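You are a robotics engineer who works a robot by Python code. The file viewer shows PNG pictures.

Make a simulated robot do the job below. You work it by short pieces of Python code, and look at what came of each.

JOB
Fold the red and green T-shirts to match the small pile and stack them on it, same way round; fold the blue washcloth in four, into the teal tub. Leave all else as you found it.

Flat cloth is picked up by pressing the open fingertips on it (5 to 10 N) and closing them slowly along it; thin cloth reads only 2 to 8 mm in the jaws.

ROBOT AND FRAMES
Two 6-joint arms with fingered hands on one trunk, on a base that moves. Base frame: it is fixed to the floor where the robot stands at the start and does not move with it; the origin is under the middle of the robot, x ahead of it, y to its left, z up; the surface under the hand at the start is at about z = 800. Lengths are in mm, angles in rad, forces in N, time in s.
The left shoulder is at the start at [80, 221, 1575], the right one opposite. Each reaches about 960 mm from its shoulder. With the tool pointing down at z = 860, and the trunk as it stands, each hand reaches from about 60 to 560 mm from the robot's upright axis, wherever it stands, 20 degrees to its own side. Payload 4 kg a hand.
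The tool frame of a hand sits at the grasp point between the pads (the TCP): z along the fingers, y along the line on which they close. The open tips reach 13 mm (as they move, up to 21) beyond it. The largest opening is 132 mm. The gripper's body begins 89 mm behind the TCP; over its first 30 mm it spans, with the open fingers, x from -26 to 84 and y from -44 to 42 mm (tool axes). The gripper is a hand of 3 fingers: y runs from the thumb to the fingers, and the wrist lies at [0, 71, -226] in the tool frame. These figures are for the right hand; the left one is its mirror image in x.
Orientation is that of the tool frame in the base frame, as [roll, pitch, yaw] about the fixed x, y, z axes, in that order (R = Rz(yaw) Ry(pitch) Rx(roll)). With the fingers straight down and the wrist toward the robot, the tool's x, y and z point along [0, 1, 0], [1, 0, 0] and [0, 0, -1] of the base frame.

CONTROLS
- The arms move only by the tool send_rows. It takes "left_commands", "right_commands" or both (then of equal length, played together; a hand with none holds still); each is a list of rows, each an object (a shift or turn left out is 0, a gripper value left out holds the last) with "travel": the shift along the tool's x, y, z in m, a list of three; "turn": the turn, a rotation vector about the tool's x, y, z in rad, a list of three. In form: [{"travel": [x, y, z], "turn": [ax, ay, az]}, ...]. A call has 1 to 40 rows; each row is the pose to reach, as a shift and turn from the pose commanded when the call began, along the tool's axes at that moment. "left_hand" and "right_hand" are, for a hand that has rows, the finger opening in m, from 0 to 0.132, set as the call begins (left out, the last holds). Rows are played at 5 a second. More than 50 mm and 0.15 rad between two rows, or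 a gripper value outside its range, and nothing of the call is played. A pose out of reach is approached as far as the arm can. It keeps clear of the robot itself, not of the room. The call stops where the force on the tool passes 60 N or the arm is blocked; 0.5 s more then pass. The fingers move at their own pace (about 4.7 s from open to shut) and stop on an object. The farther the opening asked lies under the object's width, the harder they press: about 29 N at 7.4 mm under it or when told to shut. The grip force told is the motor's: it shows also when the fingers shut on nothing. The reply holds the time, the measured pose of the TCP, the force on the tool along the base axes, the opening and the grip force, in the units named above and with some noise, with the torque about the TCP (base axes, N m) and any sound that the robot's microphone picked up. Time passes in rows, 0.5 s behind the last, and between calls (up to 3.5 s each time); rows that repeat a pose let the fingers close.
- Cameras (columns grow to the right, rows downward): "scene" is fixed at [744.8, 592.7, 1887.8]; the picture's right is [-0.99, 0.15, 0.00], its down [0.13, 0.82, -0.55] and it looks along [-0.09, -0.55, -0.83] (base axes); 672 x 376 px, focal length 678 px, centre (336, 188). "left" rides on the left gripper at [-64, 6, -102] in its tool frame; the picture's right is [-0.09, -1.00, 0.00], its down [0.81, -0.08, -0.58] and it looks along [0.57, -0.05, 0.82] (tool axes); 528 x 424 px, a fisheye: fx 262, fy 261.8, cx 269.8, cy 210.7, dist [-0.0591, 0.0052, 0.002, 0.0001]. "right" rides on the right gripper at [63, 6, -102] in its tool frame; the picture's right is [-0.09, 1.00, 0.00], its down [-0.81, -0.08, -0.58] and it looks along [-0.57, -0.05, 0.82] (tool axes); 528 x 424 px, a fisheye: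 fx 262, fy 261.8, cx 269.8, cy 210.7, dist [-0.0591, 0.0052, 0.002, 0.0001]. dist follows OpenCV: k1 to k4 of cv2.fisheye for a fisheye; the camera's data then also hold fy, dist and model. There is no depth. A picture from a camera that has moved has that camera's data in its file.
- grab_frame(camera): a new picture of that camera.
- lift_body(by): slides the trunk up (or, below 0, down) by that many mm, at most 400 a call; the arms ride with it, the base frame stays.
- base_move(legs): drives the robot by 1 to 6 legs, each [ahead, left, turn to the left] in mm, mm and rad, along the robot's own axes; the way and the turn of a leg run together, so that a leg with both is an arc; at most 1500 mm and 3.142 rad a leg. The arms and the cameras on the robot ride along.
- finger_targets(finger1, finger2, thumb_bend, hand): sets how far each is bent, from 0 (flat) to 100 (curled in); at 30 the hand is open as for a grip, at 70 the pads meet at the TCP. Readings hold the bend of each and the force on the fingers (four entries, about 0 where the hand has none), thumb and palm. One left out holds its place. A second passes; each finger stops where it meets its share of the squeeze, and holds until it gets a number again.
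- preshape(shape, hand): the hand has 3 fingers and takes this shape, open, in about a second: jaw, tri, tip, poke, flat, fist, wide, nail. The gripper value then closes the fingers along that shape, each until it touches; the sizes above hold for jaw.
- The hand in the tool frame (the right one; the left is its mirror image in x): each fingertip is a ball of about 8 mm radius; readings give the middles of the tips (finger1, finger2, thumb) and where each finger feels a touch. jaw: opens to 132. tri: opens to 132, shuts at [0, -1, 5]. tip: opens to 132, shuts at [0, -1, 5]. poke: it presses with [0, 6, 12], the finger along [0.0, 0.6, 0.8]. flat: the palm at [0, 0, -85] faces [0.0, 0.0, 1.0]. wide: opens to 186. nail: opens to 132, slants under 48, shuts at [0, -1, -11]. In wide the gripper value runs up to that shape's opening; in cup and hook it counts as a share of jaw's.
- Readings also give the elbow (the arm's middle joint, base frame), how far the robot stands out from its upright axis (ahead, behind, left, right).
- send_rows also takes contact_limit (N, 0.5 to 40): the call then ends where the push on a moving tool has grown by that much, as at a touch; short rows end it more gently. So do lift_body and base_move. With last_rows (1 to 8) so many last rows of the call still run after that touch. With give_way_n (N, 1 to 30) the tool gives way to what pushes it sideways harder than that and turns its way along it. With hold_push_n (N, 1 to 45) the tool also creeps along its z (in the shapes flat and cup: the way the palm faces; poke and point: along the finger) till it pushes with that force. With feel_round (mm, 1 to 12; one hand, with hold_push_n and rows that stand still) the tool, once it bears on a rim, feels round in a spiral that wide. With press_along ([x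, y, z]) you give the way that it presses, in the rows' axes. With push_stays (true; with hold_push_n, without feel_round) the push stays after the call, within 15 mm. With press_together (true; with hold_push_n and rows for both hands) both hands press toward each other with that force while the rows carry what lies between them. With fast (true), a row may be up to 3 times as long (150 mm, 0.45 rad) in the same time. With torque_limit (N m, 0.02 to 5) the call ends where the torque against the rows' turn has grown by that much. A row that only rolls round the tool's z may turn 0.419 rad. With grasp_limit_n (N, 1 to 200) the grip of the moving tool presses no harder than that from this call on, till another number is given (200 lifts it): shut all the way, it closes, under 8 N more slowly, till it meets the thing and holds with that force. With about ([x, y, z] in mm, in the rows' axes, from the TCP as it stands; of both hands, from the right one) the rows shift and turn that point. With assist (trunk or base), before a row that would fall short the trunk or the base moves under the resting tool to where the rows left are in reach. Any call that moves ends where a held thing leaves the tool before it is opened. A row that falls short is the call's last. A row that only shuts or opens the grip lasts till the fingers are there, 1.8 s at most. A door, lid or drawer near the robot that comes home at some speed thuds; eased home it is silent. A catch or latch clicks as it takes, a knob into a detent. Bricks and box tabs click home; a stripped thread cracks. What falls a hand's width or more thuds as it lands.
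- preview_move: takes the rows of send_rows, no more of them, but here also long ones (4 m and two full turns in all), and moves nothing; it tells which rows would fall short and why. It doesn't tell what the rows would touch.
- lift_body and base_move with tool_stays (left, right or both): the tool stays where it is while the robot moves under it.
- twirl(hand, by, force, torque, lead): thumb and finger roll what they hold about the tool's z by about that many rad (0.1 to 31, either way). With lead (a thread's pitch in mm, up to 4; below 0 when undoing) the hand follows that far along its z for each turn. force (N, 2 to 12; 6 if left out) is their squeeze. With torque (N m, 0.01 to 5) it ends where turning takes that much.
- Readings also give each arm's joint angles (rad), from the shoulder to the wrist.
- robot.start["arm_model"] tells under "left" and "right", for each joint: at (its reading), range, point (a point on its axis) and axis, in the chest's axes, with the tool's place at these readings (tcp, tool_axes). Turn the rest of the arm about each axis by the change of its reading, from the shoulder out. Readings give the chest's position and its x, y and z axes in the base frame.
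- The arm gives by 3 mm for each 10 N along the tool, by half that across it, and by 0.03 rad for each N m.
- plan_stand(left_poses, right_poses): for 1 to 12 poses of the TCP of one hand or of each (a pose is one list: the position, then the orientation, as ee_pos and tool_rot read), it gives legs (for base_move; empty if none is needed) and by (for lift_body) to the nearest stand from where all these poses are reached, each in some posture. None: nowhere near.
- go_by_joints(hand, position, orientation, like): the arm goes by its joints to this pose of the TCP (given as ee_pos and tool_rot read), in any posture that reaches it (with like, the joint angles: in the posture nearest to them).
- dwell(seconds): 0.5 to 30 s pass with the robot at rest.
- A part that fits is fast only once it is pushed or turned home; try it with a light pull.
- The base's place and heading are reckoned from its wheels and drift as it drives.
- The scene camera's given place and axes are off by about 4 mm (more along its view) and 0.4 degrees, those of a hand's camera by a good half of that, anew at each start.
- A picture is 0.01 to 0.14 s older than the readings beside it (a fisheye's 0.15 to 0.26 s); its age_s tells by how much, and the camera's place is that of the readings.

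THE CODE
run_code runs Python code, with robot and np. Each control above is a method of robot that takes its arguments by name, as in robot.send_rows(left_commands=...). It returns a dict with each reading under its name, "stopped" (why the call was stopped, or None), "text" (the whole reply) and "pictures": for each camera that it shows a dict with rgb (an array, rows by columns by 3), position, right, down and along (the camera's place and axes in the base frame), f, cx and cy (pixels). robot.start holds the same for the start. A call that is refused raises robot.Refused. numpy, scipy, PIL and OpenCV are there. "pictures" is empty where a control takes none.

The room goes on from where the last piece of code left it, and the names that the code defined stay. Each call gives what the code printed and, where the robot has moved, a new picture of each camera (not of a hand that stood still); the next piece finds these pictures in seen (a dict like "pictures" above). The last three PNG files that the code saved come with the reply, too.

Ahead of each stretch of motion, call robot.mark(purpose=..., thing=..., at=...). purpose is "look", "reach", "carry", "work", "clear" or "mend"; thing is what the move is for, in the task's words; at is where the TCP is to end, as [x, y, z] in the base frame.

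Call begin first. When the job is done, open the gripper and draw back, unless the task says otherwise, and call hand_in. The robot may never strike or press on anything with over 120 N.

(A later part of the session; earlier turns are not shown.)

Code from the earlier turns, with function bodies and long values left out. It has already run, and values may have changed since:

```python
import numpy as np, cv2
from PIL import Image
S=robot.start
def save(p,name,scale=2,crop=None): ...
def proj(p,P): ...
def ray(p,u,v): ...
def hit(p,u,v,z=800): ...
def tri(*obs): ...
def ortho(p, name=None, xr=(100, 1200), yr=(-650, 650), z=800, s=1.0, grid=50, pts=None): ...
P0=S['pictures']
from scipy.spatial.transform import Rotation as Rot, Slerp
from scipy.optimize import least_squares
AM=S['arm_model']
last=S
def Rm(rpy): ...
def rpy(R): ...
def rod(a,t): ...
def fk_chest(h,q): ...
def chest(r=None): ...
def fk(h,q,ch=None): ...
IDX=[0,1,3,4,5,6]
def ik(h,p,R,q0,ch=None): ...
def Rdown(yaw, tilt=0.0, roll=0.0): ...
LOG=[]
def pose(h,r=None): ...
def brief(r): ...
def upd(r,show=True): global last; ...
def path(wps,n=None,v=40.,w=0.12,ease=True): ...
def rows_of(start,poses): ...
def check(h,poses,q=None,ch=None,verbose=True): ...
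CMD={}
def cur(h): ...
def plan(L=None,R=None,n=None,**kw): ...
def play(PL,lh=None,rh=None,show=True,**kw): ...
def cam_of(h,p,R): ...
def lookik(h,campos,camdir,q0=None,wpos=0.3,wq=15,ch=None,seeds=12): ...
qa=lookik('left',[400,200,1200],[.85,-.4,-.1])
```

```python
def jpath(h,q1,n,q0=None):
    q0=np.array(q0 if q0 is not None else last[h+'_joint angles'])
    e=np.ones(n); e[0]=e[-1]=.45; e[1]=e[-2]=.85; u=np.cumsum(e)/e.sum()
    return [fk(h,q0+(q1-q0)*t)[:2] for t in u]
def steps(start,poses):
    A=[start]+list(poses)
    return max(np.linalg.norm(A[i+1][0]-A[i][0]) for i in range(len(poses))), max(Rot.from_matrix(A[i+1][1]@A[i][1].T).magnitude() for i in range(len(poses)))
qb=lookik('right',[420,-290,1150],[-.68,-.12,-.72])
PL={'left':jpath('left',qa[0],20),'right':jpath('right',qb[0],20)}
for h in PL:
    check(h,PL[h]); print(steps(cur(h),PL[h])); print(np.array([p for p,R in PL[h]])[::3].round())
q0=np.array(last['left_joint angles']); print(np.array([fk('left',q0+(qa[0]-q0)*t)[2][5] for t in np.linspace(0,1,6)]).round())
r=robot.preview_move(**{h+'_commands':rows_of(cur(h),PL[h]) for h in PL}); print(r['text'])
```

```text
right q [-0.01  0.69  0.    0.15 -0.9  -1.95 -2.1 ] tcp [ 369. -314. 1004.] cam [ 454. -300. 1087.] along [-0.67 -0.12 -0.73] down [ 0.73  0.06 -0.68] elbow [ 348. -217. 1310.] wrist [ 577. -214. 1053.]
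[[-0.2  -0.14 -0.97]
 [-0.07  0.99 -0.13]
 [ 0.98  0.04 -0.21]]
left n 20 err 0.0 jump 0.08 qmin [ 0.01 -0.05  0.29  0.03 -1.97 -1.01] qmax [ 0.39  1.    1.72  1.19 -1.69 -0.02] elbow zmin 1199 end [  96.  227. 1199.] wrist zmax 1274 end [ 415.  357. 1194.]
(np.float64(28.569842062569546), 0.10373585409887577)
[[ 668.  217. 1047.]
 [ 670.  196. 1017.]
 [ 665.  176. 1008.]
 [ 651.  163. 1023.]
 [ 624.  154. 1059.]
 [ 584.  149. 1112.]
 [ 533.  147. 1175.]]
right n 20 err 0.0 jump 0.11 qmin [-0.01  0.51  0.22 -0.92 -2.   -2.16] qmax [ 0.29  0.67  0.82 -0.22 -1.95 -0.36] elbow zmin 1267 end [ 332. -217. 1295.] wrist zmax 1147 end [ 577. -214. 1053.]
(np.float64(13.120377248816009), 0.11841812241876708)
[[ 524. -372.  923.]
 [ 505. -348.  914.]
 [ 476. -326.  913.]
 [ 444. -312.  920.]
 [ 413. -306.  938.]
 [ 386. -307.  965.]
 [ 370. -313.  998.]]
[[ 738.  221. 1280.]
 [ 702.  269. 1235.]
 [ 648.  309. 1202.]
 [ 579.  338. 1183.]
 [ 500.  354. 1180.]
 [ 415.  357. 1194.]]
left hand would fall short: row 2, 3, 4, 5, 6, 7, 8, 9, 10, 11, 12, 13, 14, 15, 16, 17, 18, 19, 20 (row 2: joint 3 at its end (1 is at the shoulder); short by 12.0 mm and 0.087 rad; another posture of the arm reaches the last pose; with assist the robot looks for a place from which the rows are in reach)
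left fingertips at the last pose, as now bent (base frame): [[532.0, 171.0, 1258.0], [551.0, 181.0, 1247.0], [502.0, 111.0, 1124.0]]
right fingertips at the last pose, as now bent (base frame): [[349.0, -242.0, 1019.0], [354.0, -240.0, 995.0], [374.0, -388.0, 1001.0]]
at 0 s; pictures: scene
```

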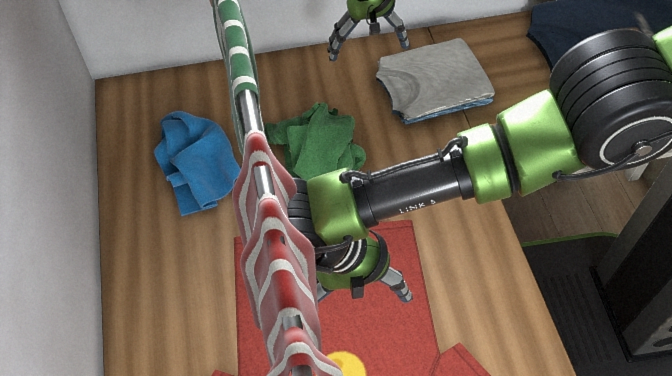

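```python
from scipy.interpolate import PchipInterpolator
def jpath2(h,qs,n,ts=None):
    qs=np.array([last[h+'_joint angles']]+list(qs)); ts=np.linspace(0,1,len(qs)) if ts is None else ts
    e=np.ones(n); e[0]=e[-1]=.45; e[1]=e[-2]=.85; u=np.cumsum(e)/e.sum()
    Q=PchipInterpolator(ts,qs)(np.clip(u,0,1))
    p0,R0,_=fk(h,qs[0]); pc,Rc=cur(h)
    return [(fk(h,q)[0]+pc-p0, Rc@R0.T@fk(h,q)[1]) for q in Q]
qL1=np.array([0.39,-0.05,0,1.72,1.19,-1.69,-1.01]); q0=np.array(last['left_joint angles'])
qLm=q0+(qL1-q0)*0.25; qLm[5]=-1.8
qR1=np.array([0.36,-0.2,0,1.95,0.42,-1.85,1.45]); q0=np.array(last['right_joint angles'])
qRm=q0+(qR1-q0)*0.25; qRm[5]=-1.88
PL={'left':jpath2('left',[qLm,qL1],20,[0,.25,1]),'right':jpath2('right',[qRm,qR1],20,[0,.25,1])}
for h in PL:
    check(h,PL[h]); print(steps(cur(h),PL[h])); print(np.array([p for p,R in PL[h]])[::3].round(), PL[h][-1][0]); c=cam_of(h,*PL[h][-1]); print(c['position'].round(),c['along'].round(2))
r=robot.preview_move(**{h+'_commands':rows_of(cur(h),PL[h]) for h in PL}); print(r['text'])
```

```text
left n 20 err 3.2 jump 0.18 qmin [ 0.01 -0.04  0.21  0.03 -1.91 -1.01] qmax [ 0.38  1.04  1.71  1.19 -1.68 -0.02] elbow zmin 1199 end [ 101.  229. 1199.] wrist zmax 1273 end [ 420.  358. 1193.]
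(np.float64(30.077272692353592), 0.11519069648756558)
[[ 675.  217. 1044.]
 [ 696.  198. 1012.]
 [ 694.  181. 1005.]
 [ 677.  170. 1022.]
 [ 646.  162. 1058.]
 [ 599.  156. 1111.]
 [ 541.  151. 1173.]] [ 530.6822005   149.57441509 1183.83406439]
[ 424.  205. 1194.] [ 0.9  -0.42 -0.11]
right n 20 err 0.0 jump 0.10 qmin [ 0.29 -0.19  0.82 -0.19 -1.97 -0.27] qmax [ 0.36  0.51  1.93  0.42 -1.85  1.45] elbow zmin 1198 end [  49. -209. 1200.] wrist zmax 1222 end [ 371. -329. 1222.]
(np.float64(19.307224044741368), 0.10952086297314222)
[[ 532. -379.  920.]
 [ 539. -388.  913.]
 [ 522. -390.  917.]
 [ 492. -385.  926.]
 [ 455. -373.  940.]
 [ 413. -353.  959.]
 [ 371. -327.  981.]] [ 363.90559675 -322.40798377  985.43096567]
[ 433. -309. 1083.] [-0.62 -0.09 -0.78]
every row is in reach
left fingertips at the last pose, as now bent (base frame): [[538.0, 173.0, 1256.0], [557.0, 184.0, 1245.0], [509.0, 114.0, 1122.0]]
right fingertips at the last pose, as now bent (base frame): [[365.0, -395.0, 1002.0], [341.0, -392.0, 1002.0], [371.0, -251.0, 962.0]]
at 0 s; pictures: scene
```

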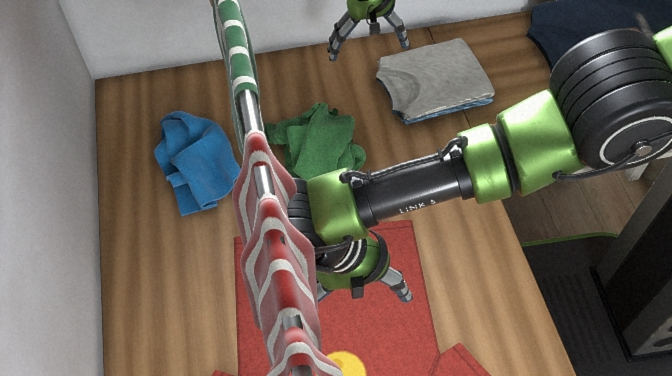

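```python
robot.mark(purpose='look',thing='teal tub and the laundry rail over the table',at=PL['right'][-1][0].round().tolist())
r=play(PL)
```

```text
t=5.3 stopped=None
 l p=[526.3, 150.4, 1185.7] rpy=[1.313, 0.469, 0.509] F=[-0.3, 6.7, -3.7] w=131.9 g=0.0 q=[0.39, -0.06, 0.0, 1.73, 1.19, -1.7, -1.0]
 r p=[362.5, -321.7, 986.7] rpy=[2.864, 0.029, -0.137] F=[0.3, 0.2, 0.0] w=131.9 g=0.0 q=[0.36, -0.2, 0.0, 1.95, 0.42, -1.85, 1.45]
 base [-3.0, 0.6, 0.002] chest [2.3, 0.1, 1575.1]
 left joints allow a turn about the tool's z of: [1.745, -0.873] | right joints allow a turn about the tool's z of: [1.396, -0.175]
at 5 s; pictures: scene, right, left
```

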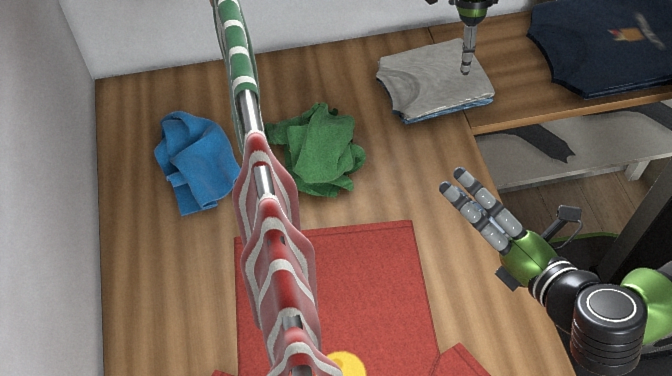

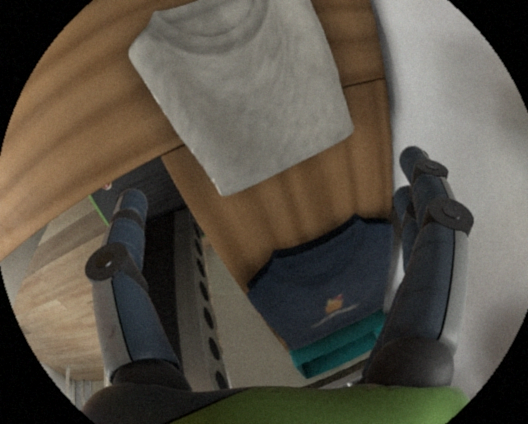

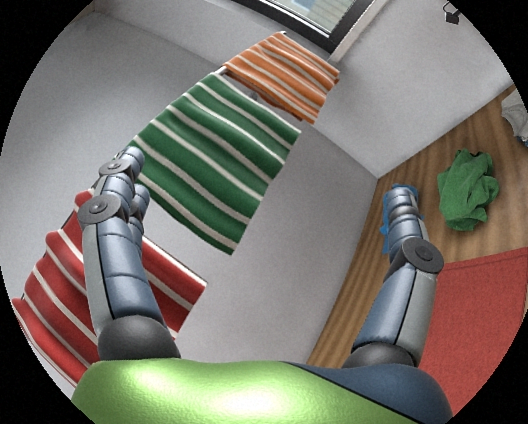

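```python
P1={k:robot.grab_frame(camera=k)['pictures'][k] for k in ('scene','left','right')}
r=robot.grab_frame(camera='scene'); print(r['text'])
save(P1['left'],'left.png',2.5); save(P1['right'],'right.png',2.5); save(P1['scene'],'scene.png',2.5)
```

```text
taken
at 5 s; pictures: left.png, right.png, scene.png
```

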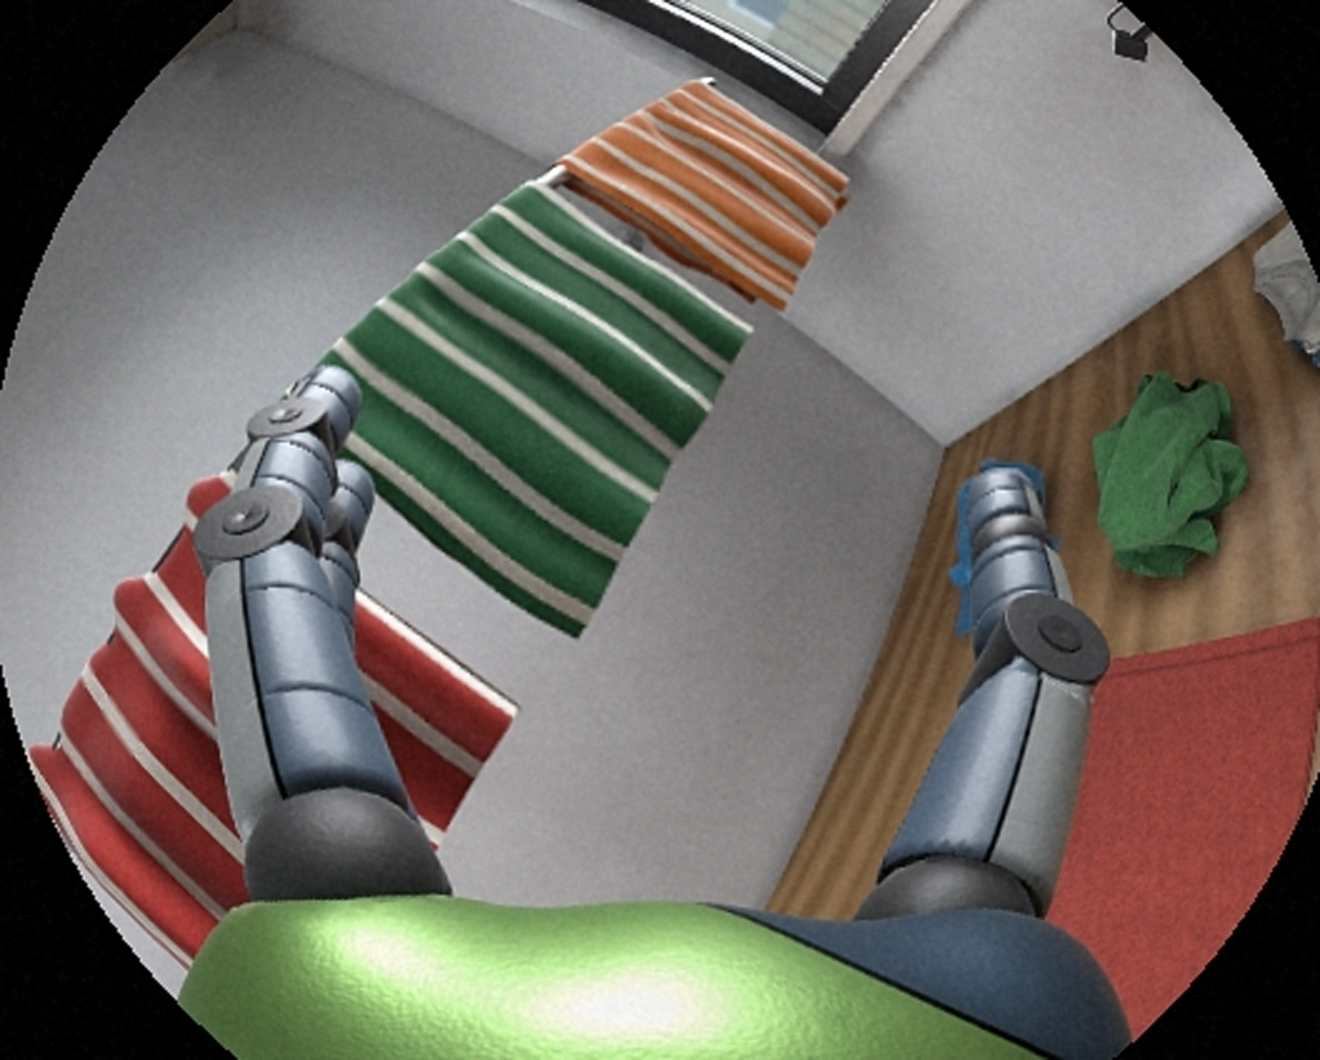

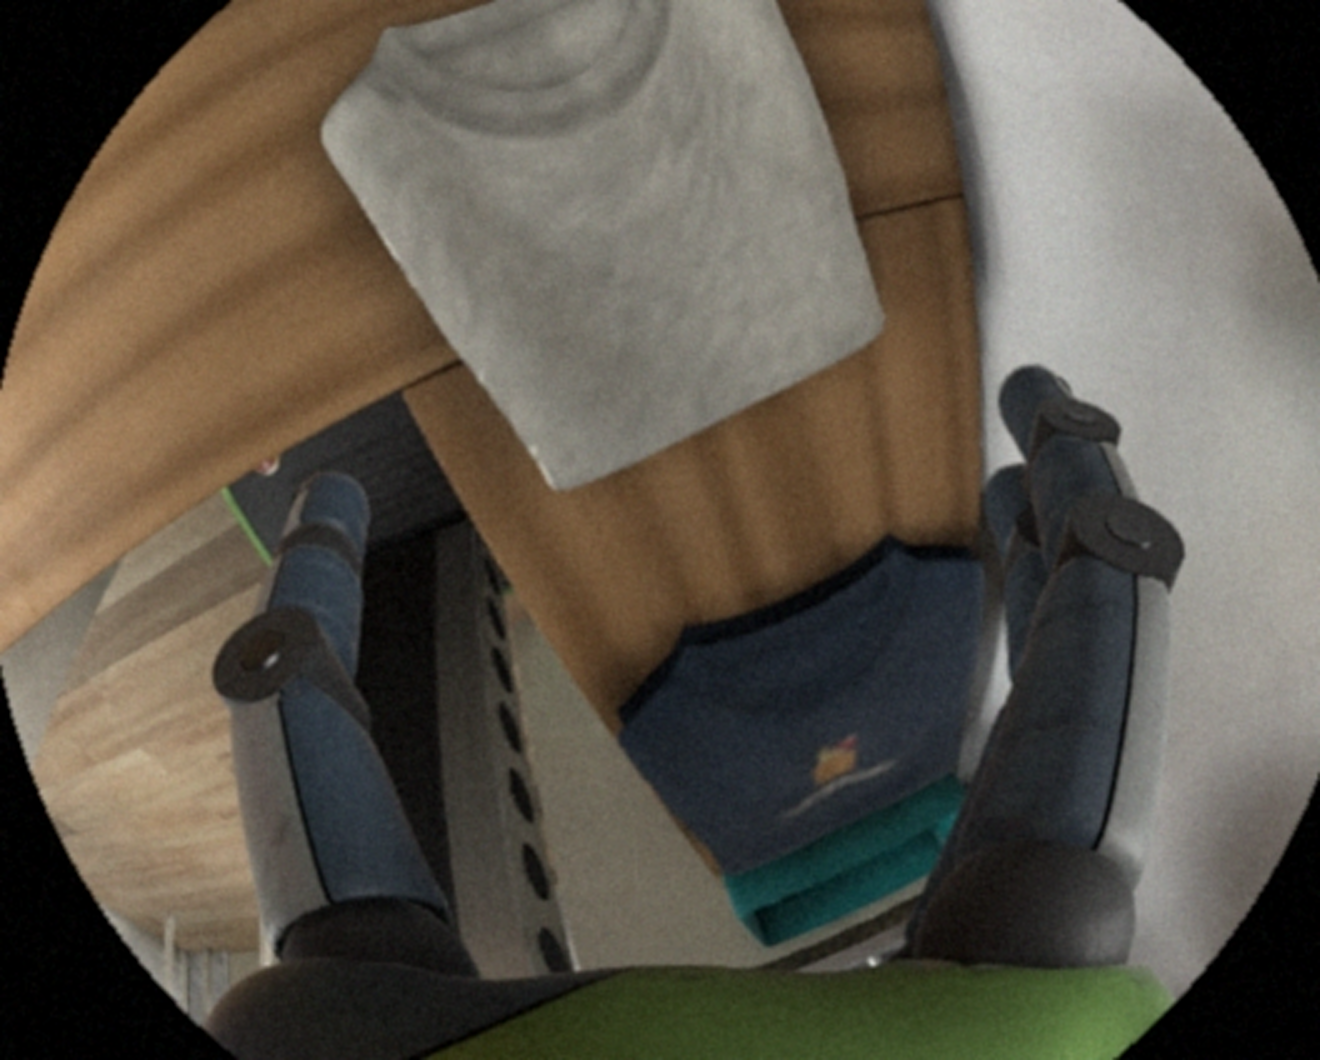

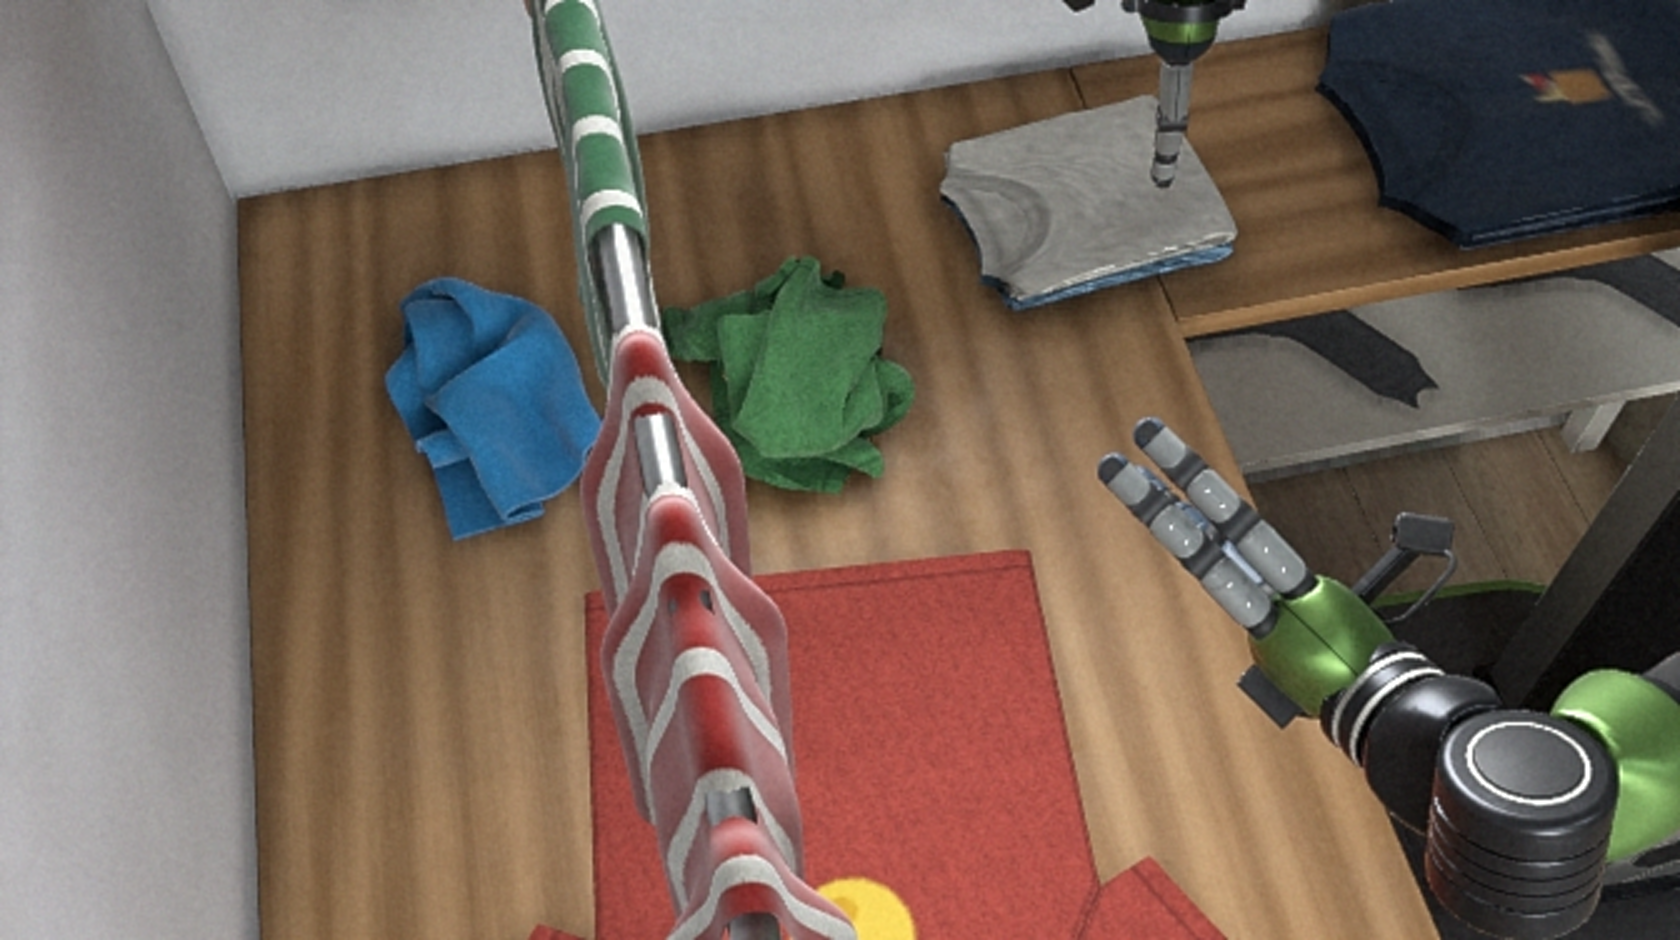

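```python
def hitx(p,u,v,x):
    d=ray(p,u,v); return p['position']+d*(x-p['position'][0])/d[0]
k=2.5
f=lambda u,v:((u+.5)/k-.5,(v+.5)/k-.5)
L=P1['left']
for nm,(u,v) in dict(red_corner=(518,708),red_low=(440,845),green_l=(580,637),green_r=(752,330),or_l=(785,310),or_r=(848,185),rail=(550,178),railend=(705,80),redtop=(200,480)).items():
    print(nm,hitx(L,*f(u,v),760).round(), hitx(L,*f(u,v),730).round())
# pile corners
Sc=P1['scene']; R0=P0['right']; R1=P1['right']
for nm,o in dict(near_left=[(Sc,1236,236),(R0,70,280),(R1,558,490)],near_right=[(Sc,1152,96),(R0,222,585),(R1,884,325)],far_left=[(Sc,1010,293),(R0,405,7),(R1,322,125)],far_right=[(Sc,950,145),(R0,577,492)],collarR=[(Sc,941,188),(R0,612,363)],collarL=[(Sc,983,273),(R0,516,74),(R1,387,30)]).items():
    X,e=tri(*[(p,*f(u,v)) for p,u,v in o]); print(nm,X.round(),np.round(e,1))
for nm,(u,v) in dict(tub_nl=(725,880),tub_in_nl=(757,912),tub_fl=(768,946),tub_nr=(955,778),tub_innr=(938,830)).items():
    print(nm,[hit(R1,*f(u,v),z).round().tolist() for z in (800,840,880,920)])
for nm,(u,v) in dict(navy_nl=(620,720),navy_fl=(725,878)).items():
    print(nm,[hit(R1,*f(u,v),z).round().tolist() for z in (800,820,840)])
ortho(P1['scene'],'o_scene.png',xr=(-200,1200),yr=(-650,400))
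ortho(P1['right'],'o_right.png',xr=(-700,600),yr=(-700,300),z=830)
```

```text
red_corner [ 760.  181. 1172.] [ 730.  183. 1175.]
red_low [ 760.  268. 1170.] [ 730.  262. 1172.]
green_l [ 760.  131. 1165.] [ 730.  137. 1167.]
green_r [ 760. -114. 1179.] [ 730.  -86. 1180.]
or_l [ 760. -152. 1167.] [ 730. -120. 1169.]
or_r [ 760. -360. 1183.] [ 730. -310. 1184.]
rail [ 760. -134. 1371.] [ 730. -104. 1356.]
railend [ 760. -384. 1364.] [ 730. -332. 1350.]
redtop [ 760.  191. 1398.] [ 730.  192. 1380.]
near_left [ 273. -290.  826.] [4.3 4.4 0.2]
near_right [ 303. -459.  830.] [5.3 3.8 3.1]
far_left [ 467. -253.  831.] [7.9 6.4 1.7]
far_right [ 484. -447.  803.] [0.8 0.8]
collarR [ 505. -391.  810.] [1. 1.]
collarL [ 492. -284.  822.] [2.4 1.7 3.2]
tub_nl [[-309.0, -284.0, 800.0], [-205.0, -287.0, 840.0], [-101.0, -291.0, 880.0], [3.0, -294.0, 920.0]]
tub_in_nl [[-486.0, -304.0, 800.0], [-357.0, -304.0, 840.0], [-228.0, -305.0, 880.0], [-99.0, -306.0, 920.0]]
tub_fl [[-720.0, -297.0, 800.0], [-558.0, -299.0, 840.0], [-396.0, -300.0, 880.0], [-234.0, -302.0, 920.0]]
tub_nr [[-313.0, -592.0, 800.0], [-209.0, -552.0, 840.0], [-104.0, -512.0, 880.0], [1.0, -472.0, 920.0]]
tub_innr [[-485.0, -591.0, 800.0], [-356.0, -551.0, 840.0], [-227.0, -511.0, 880.0], [-98.0, -472.0, 920.0]]
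navy_nl [[63.0, -266.0, 800.0], [89.0, -269.0, 820.0], [115.0, -272.0, 840.0]]
navy_fl [[-302.0, -285.0, 800.0], [-251.0, -287.0, 820.0], [-199.0, -288.0, 840.0]]
at 5 s; pictures: o_scene.png, o_right.png
```

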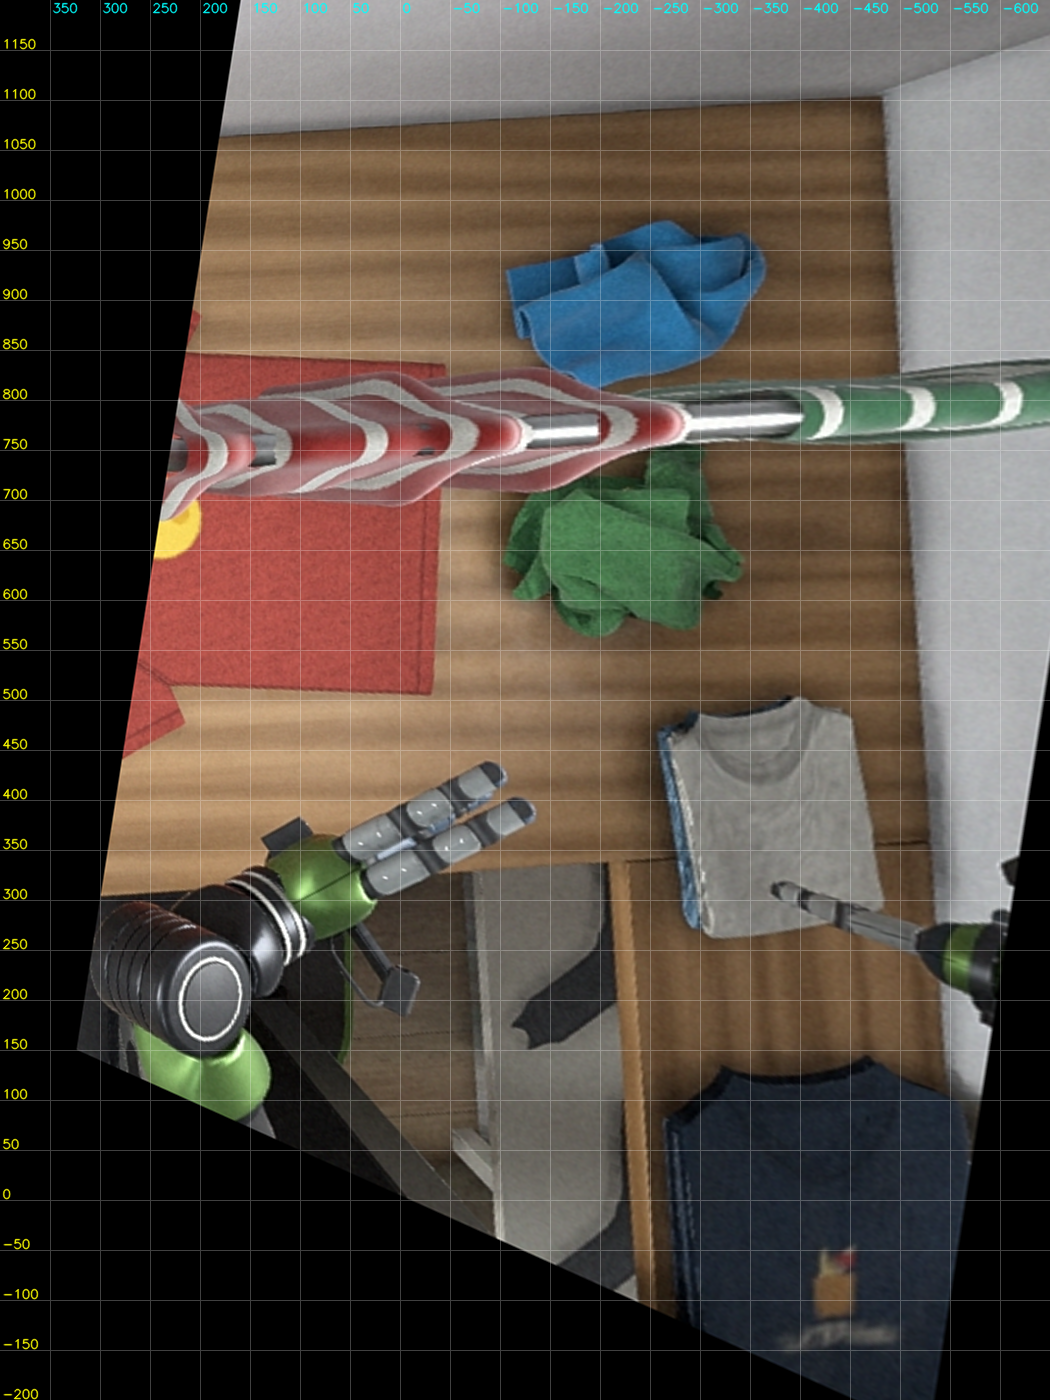

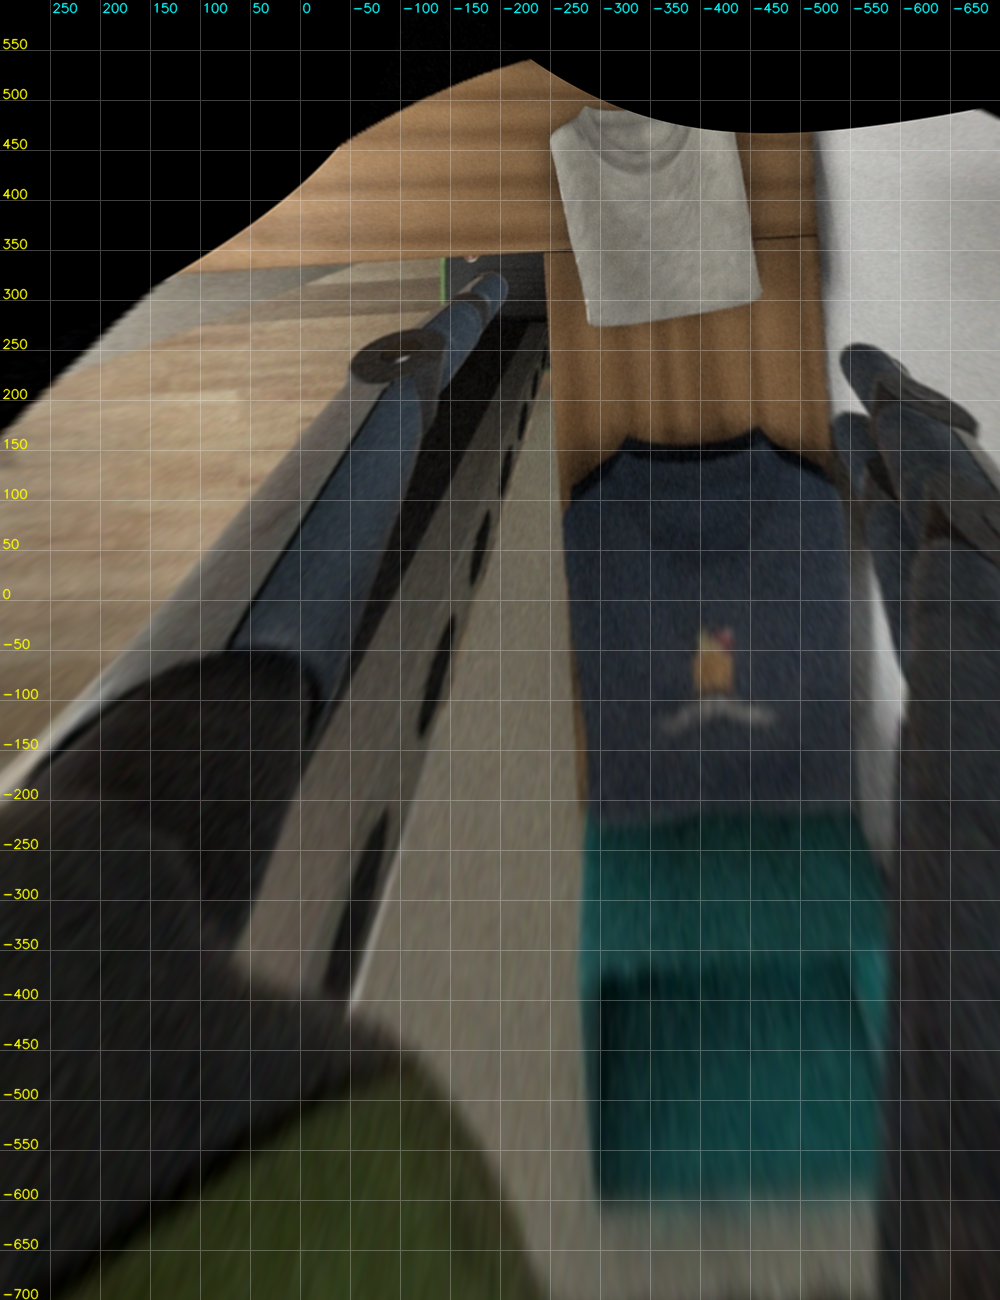

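```python
Lp=P0['left']; Sc=P1['scene']
for nm,(u,v) in dict(collar_far=(537,510),collar_near=(696,528),sh_far=(415,445),sh_near=(835,491),sl_far_top=(256,342),sl_far_bot=(320,204),pit_far=(369,228),pit_near=(935,292),sl_near_bot=(994,285),sl_near_top=(1019,432),moon=(646,267)).items():
    print(nm,hit(Lp,*f(u,v),802).round())
for nm,(u,v) in dict(hem_far=(585,594),hem_near=(1030,550),pit_near=(1100,886),sl_near_bot=(1149,857),sl_far_bot=(540,924)).items():
    print('scene',nm,hit(Sc,*f(u,v),802).round())
print(tri((Lp,*f(935,292)),(Sc,*f(1100,886))), tri((Lp,*f(994,285)),(Sc,*f(1149,857))), tri((Lp,*f(320,204)),(Sc,*f(540,924))))
print('hem near',tri((P1['left'],*f(1316,618)),(Sc,*f(1030,550))))
# counter at left, column
for nm,(u,v) in dict(gran_near_low=(1228,658),gran_near_top=(1240,672),gran_far=(195,648),gran_mid_top=(700,728),gran_mid_low=(700,693),floor_corner=(1110,535),floor2=(1192,662)).items():
    print(nm,[hit(Lp,*f(u,v),z).round().tolist() for z in (0,100,860,900)])
for nm,(u,v) in dict(col_r=(1483,668),col_l=(1572,895),base_rim=(1400,595),shelf1=(1260,472),shelf2=(1650,398),shelfleg=(1575,450)).items():
    print(nm,[hit(Sc,*f(u,v),z).round().tolist() for z in (0,150,300,450)])
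ortho(P0['right'],'a.png',xr=(230,540),yr=(-510,-200),z=828,s=3,grid=20)
ortho(P1['scene'],'b.png',xr=(230,540),yr=(-510,-200),z=828,s=3,grid=20)
ortho(P1['right'],'c.png',xr=(230,540),yr=(-510,-200),z=828,s=3,grid=20)
im=np.hstack([np.array(Image.open(n)) for n in ('a.png','b.png','c.png')]); Image.fromarray(im).resize((1860,620)).save('pile.png')
import os
for n in ('a.png','b.png','c.png'): os.remove(n)
```

```text
collar_far [746. 396. 802.]
collar_near [640. 401. 802.]
sh_far [827. 353. 802.]
sh_near [554. 364. 802.]
sl_far_top [943. 279. 802.]
sl_far_bot [882. 191. 802.]
pit_far [848. 209. 802.]
pit_near [520. 223. 802.]
sl_near_bot [482. 210. 802.]
sl_near_top [432. 303. 802.]
moon [686. 232. 802.]
scene hem_far [835. -43. 802.]
scene hem_near [505. -30. 802.]
scene pit_near [515. 231. 802.]
scene sl_near_bot [478. 216. 802.]
scene sl_far_bot [882. 199. 802.]
(array([511.7194586 , 225.57616869, 785.07358546]), [np.float64(0.6135442597825925), np.float64(0.6135442597826714)]) (array([474.2088844 , 211.63796151, 788.07680128]), [np.float64(0.007502387390082713), np.float64(0.0075023873900756394)]) (array([885.40074005, 193.58438669, 792.39285024]), [np.float64(2.9968455989500913), np.float64(2.996845598950168)])
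hem near (array([509.86606286, -19.1699199 , 830.93573547]), [np.float64(5.446193786759361), np.float64(5.4461937867593955)])
gran_near_low [[-1661.0, 1396.0, 0.0], [-1458.0, 1289.0, 100.0], [81.0, 472.0, 860.0], [162.0, 429.0, 900.0]]
gran_near_top [[-1870.0, 1493.0, 0.0], [-1649.0, 1377.0, 100.0], [28.0, 497.0, 860.0], [116.0, 450.0, 900.0]]
gran_far [[2186.0, 1614.0, 0.0], [2055.0, 1487.0, 100.0], [1061.0, 527.0, 860.0], [1009.0, 477.0, 900.0]]
gran_mid_top [[466.0, 1660.0, 0.0], [484.0, 1530.0, 100.0], [623.0, 539.0, 860.0], [630.0, 487.0, 900.0]]
gran_mid_low [[485.0, 1502.0, 0.0], [501.0, 1385.0, 100.0], [628.0, 499.0, 860.0], [635.0, 452.0, 900.0]]
floor_corner [[-552.0, 881.0, 0.0], [-445.0, 818.0, 100.0], [364.0, 341.0, 860.0], [407.0, 316.0, 900.0]]
floor2 [[-1386.0, 1400.0, 0.0], [-1207.0, 1292.0, 100.0], [151.0, 473.0, 860.0], [223.0, 430.0, 900.0]]
col_r [[-191.0, -235.0, 0.0], [-117.0, -170.0, 150.0], [-43.0, -104.0, 300.0], [32.0, -38.0, 450.0]]
col_l [[-187.0, 58.0, 0.0], [-113.0, 100.0, 150.0], [-39.0, 143.0, 300.0], [35.0, 185.0, 450.0]]
base_rim [[-124.0, -351.0, 0.0], [-55.0, -276.0, 150.0], [14.0, -201.0, 300.0], [83.0, -126.0, 450.0]]
shelf1 [[-3.0, -560.0, 0.0], [57.0, -469.0, 150.0], [116.0, -377.0, 300.0], [176.0, -286.0, 450.0]]
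shelf2 [[-568.0, -596.0, 0.0], [-464.0, -501.0, 150.0], [-360.0, -407.0, 300.0], [-255.0, -312.0, 450.0]]
shelfleg [[-432.0, -529.0, 0.0], [-339.0, -440.0, 150.0], [-245.0, -351.0, 300.0], [-152.0, -262.0, 450.0]]
at 5 s; pictures: pile.png
```

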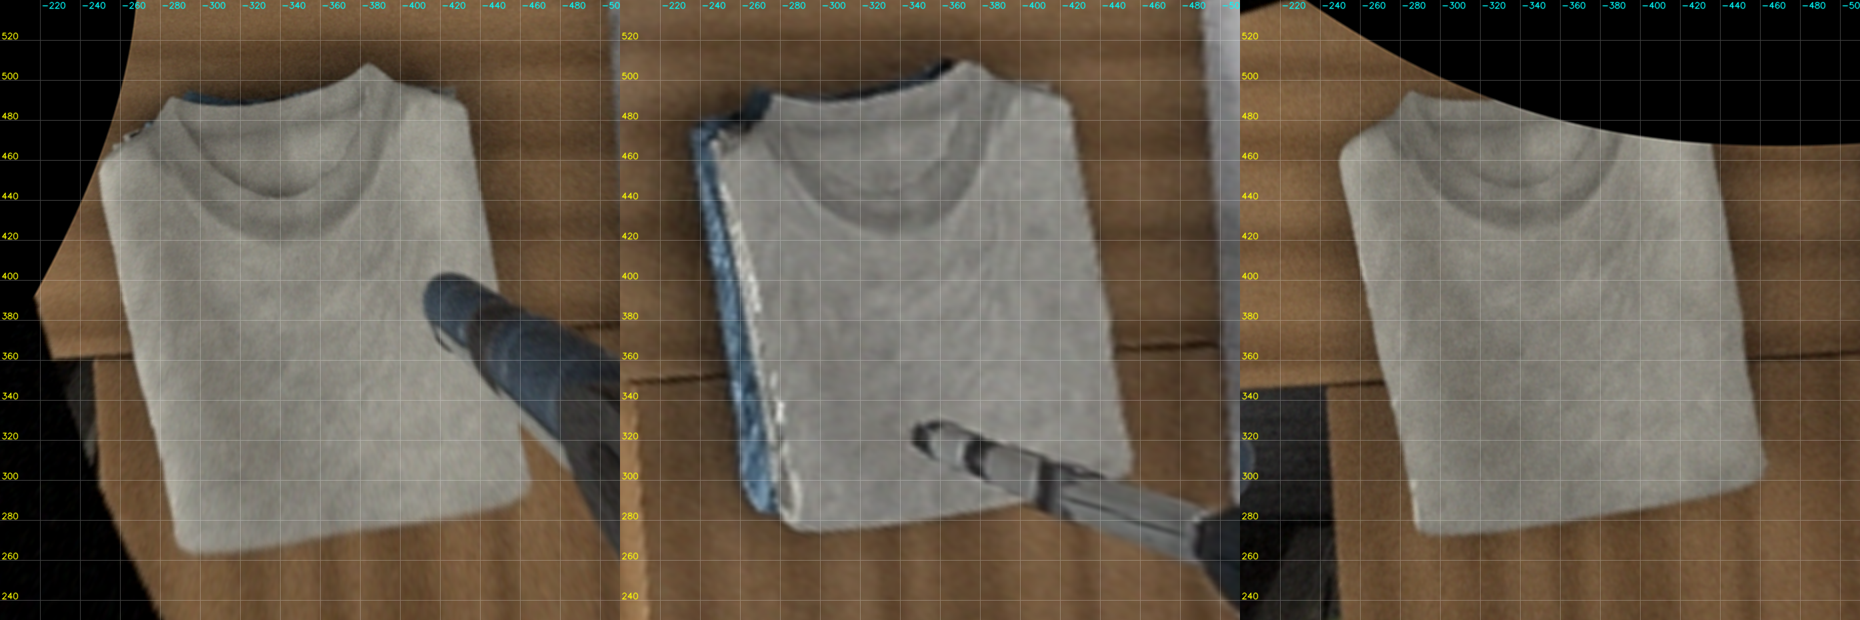

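```python
def mk(h):
    m=AM[h]; q0=np.zeros(7)
    p,R,pts=fk_chest(h,q0)
    return dict(p=p,R=R,pts=pts)
Z={h:mk(h) for h in AM}
WR={}
for h in AM:
    p,R,pts=fk_chest(h,AM[h]['at']); WR[h]=R.T@(pts[5]-p); 
    # axes at zero posture
    ax=[]; Racc=np.eye(3)
    for i in range(7):
        a=np.array(AM[h]['axis'][i]); ax.append(Racc@a)
        if i!=2: Racc=Racc@rod(a/np.linalg.norm(a),-AM[h]['at'][i])
    Z[h]['ax']=np.array(ax); print(h,WR[h].round(1)); print(Z[h]['pts'].round(1)); print(Z[h]['ax'].round(3)); print(Z[h]['R'].round(3))
```

```text
left [  -0.    70.8 -225.6]
[[ 7.390e+01  2.215e+02  1.039e+02]
 [ 7.430e+01  2.215e+02  3.000e-01]
 [ 7.470e+01  2.214e+02 -1.122e+02]
 [ 1.136e+02  2.213e+02 -3.745e+02]
 [ 7.610e+01  2.213e+02 -4.841e+02]
 [ 7.690e+01  2.212e+02 -7.167e+02]
 [ 7.710e+01  2.212e+02 -7.866e+02]]
[[-0.004  0.     1.   ]
 [-0.    -1.     0.   ]
 [ 0.     0.     0.   ]
 [-0.    -1.     0.   ]
 [-0.004  0.     1.   ]
 [-0.    -1.     0.   ]
 [-0.004  0.     1.   ]]
[[ 0.     0.764  0.646]
 [ 1.     0.    -0.   ]
 [-0.     0.646 -0.764]]
right [ 1.000e-01  7.070e+01 -2.255e+02]
[[ 7.390e+01 -2.201e+02  1.041e+02]
 [ 7.430e+01 -2.202e+02  5.000e-01]
 [ 7.460e+01 -2.202e+02 -1.120e+02]
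 [ 1.135e+02 -2.203e+02 -3.743e+02]
 [ 7.600e+01 -2.204e+02 -4.839e+02]
 [ 7.690e+01 -2.204e+02 -7.165e+02]
 [ 7.710e+01 -2.205e+02 -7.866e+02]]
[[ 0.004 -0.    -1.   ]
 [-0.    -1.     0.   ]
 [ 0.     0.     0.   ]
 [-0.    -1.     0.   ]
 [ 0.004 -0.    -1.   ]
 [ 0.    -1.     0.   ]
 [ 0.004 -0.    -1.   ]]
[[-0.     0.764  0.646]
 [ 1.     0.    -0.   ]
 [-0.     0.646 -0.764]]
at 5 s; pictures: none, as the robot has not moved
```

```python
RZ=lambda a:np.array([[np.cos(a),-np.sin(a),0],[np.sin(a),np.cos(a),0],[0,0,1]])
RP=lambda a:np.array([[np.cos(a),0,-np.sin(a)],[0,1,0],[np.sin(a),0,np.cos(a)]])
R00=np.array([[0,0.7660,0.6428],[1,0,0],[0,0.6428,-0.7660]])
U=np.array([38.0,-375.0]); Fv=np.array([-38.0,-342.0]); LU=np.linalg.norm(U); LF=np.linalg.norm(Fv)
aU=np.arctan2(U[0],-U[1]); aF=np.arctan2(Fv[0],-Fv[1])
RG=np.array(AM['left']['range'])
def stand(r=None):
    r=r or last
    return (r['chest position'][0],r['chest position'][1],r['chest position'][2],r['robot x, y, heading'][2])
def aik(h,p,R,st=None,branch=-1):
    cx,cy,cz,hd=st or stand(); sg=1 if h=='left' else -1; B=RZ(hd)
    sh=np.array([cx,cy,cz])+B@np.array([74.3,221*sg,0]); W=p+R@np.array([0,70.8,-225.6])
    d=B.T@(W-sh); az=np.arctan2(d[1],d[0]); rho=np.hypot(d[0],d[1]); D=np.hypot(rho,d[2])
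    c=(D*D-LU*LU-LF*LF)/(2*LU*LF); over=max(0,D-716); g=np.arccos(np.clip(c,-1,1))
    q3=g+aU-aF; q1=np.arctan2(rho,-d[2])-np.arctan2(LF*np.sin(g),LU+LF*np.cos(g))-aU
    M=(B@RZ(az)@RP(q1+q3)).T@R@R00.T   # = RZ(q4) RP(q5) RZ(q6)
    q5=branch*np.arccos(np.clip(M[2,2],-1,1)); s=np.sin(q5)
    q4=np.arctan2(-M[1,2]/s,-M[0,2]/s); q6=np.arctan2(-M[2,1]/s,M[2,0]/s)
    q=np.array([sg*az,q1,0,q3,sg*q4,q5,sg*q6])
    el=sh+B@RZ(az)@RP(q1)@np.array([U[0],0,U[1]])
    mg=np.minimum(q-RG[:,0],RG[:,1]-q); mg[2]=9; mg[3]=min(mg[3],q3-0.2)
    return dict(q=q,sh=sh,el=el,W=W,D=D,over=over,mg=mg.min() if over==0 else -over/100,j=int(mg.argmin()))
for h in AM: print(aik(h,*pose(h))['q'].round(2), last[h+'_joint angles'])
def spheres(h,p,R,a,w=40):
    sg=1 if h=='right' else -1; out=[]
    for t in np.linspace(0.3,1,4): out.append((a['sh']+(a['el']-a['sh'])*t,75))
    for t in np.linspace(0.2,0.85,5): out.append((a['el']+(a['W']-a['el'])*t,55 if t<.4 else 45))
    out.append((a['W'],62))
    for v,rr in [((0,35,-182),42),((0,5,-135),42),((0,0,-100),40),((sg*63,6,-105),22),((0,w/2+22,-50),22),((0,-w/2-22,-50),16),((0,w/2+8,0),15),((0,-w/2-8,0),10)]:
        out.append((p+R@np.array(v),rr))
    return out
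def boxd(c,lo,hi):
    d=np.maximum(np.maximum(np.array(lo)-c,c-np.array(hi)),0); return np.linalg.norm(d)
def clear(h,p,R,a,w=40):
    sp=spheres(h,p,R,a,w); o={}
    def up(k,v): o[k]=min(o.get(k,1e9),v)
    for i,(c,rr) in enumerate(sp):
        up('towel',boxd(c+[0.04*(c[1]-100),0,0],(728,-420,1160),(795,520,1400))-rr)
        up('wallR',c[1]-(-552+0.058*c[0])-rr); up('wallF',1072-0.058*c[1]-c[0]-rr)
        up('counter',boxd(c-[0,0.058*(c[0]-628),0],(100,483,0),(1100,1200,903))-rr)
        if i<len(sp)-4: up('table',min(boxd(c,(305,-560,760),(1100,490,800)),boxd(c,(-500,-560,760),(500,-230,850)))-rr)
    return o,sp
def vet(PL,st=None,w=40,verbose=True,branch=-1):
    SP={}; ok=True
    for h in PL:
        A=[aik(h,p,R,st,branch) for p,R in PL[h]]; C=[clear(h,p,R,a,w) for (p,R),a in zip(PL[h],A)]; SP[h]=[c[1] for c in C]
        Q=np.array([a['q'] for a in A]); i=int(np.argmin([a['mg'] for a in A])); jump=np.abs(np.diff(Q,axis=0)).max() if len(Q)>1 else 0
        cl={k:round(min(c[0][k] for c in C)) for k in C[0][0]}
        if verbose: print(h,'n',len(A),'margin %.2f (row %d joint %d) Dmax %.0f jump %.2f'%(A[i]['mg'],i,A[i]['j'],max(a['D'] for a in A),jump),cl,'qend',Q[-1].round(2)[IDX])
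        ok&=A[i]['mg']>0.03 and jump<0.6
    if len(PL)==1:
        h='left' if 'right' in PL else 'right'; p,R=cur(h); n=len(next(iter(PL.values())))
        SP[h]=[spheres(h,p,R,aik(h,p,R))]*n
    dm=[min(np.linalg.norm(c1-c2)-r1-r2 for c1,r1 in a for c2,r2 in b) for a,b in zip(SP['left'],SP['right'])]
    if verbose: print(' arm-arm %.0f at row %d'%(min(dm),int(np.argmin(dm))))
    return ok
def yawrange(h,p,st,tilt=0,roll=0):
    ys=[y for y in range(-180,180,5) if aik(h,np.array(p,float),Rdown(y,tilt,roll),st)['mg']>0.06]
    return ys
def rng(ys):
    if not ys: return []
    out=[[ys[0],ys[0]]]
    for y in ys[1:]:
        if y-out[-1][1]==5: out[-1][1]=y
        else: out.append([y,y])
    return out
def q6jump(h,p,st):
    q=[aik(h,np.array(p,float),Rdown(y),st)['q'][6] for y in range(-180,185,5)]
    return [(-180+5*i) for i in range(72) if abs(q[i+1]-q[i])>3]
for cz in (1560,1480,1400,1320):
    st=(3,0,cz,0); print(cz)
    for h,ps in (('left',[(602,366,813),(320,366,1170),(700,366,813)]),('right',[(581,-22,813),(320,-22,1170),(700,-22,813)])):
        print(' ',h,[ (rng(yawrange(h,p,st)),q6jump(h,p,st)) for p in ps])
```

```text
[ 0.38 -0.04  0.    1.71  1.19 -1.69 -1.  ] [0.393, -0.056, 0.0, 1.73, 1.189, -1.696, -1.002]
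[ 0.36 -0.19  0.    1.94  0.42 -1.85  1.46] [0.36, -0.199, 0.0, 1.95, 0.421, -1.848, 1.45]
1560
  left [([[-180, -170], [-160, -130], [160, 175]], [-165]), ([], [-150]), ([], [-170])]
  right [([[-180, -165], [-150, -120], [165, 175]], [-160]), ([[-180, -165], [-120, -85], [165, 175]], [-145]), ([], [-165])]
1480
  left [([[-180, -175], [-155, -65], [95, 175]], [-165]), ([], [-150, 30]), ([], [-170])]
  right [([[-180, -170], [-150, -55], [100, 175]], [-160]), ([], [-145, 35]), ([], [-165])]
1400
  left [([[-180, -175], [-155, -30], [60, 175]], [-165]), ([], [-150, 30]), ([[-180, -175], [-155, -100], [125, 175]], [-170])]
  right [([[-180, -170], [-150, -25], [70, 175]], [-160]), ([], [-145, 35]), ([[-180, -170], [-155, -110], [145, 175]], [-165])]
1320
  left [([[-180, -175], [-150, -60], [95, 175]], [-165]), ([], [-150, -50, 30, 105]), ([[-180, -180], [-155, -65], [95, 175]], [-170])]
  right [([[-180, -170], [-145, -55], [100, 175]], [-160]), ([], [-145, -65, 35, 140]), ([[-180, -175], [-150, -75], [110, 175]], [-165])]
at 5 s; pictures: none, as the robot has not moved
```

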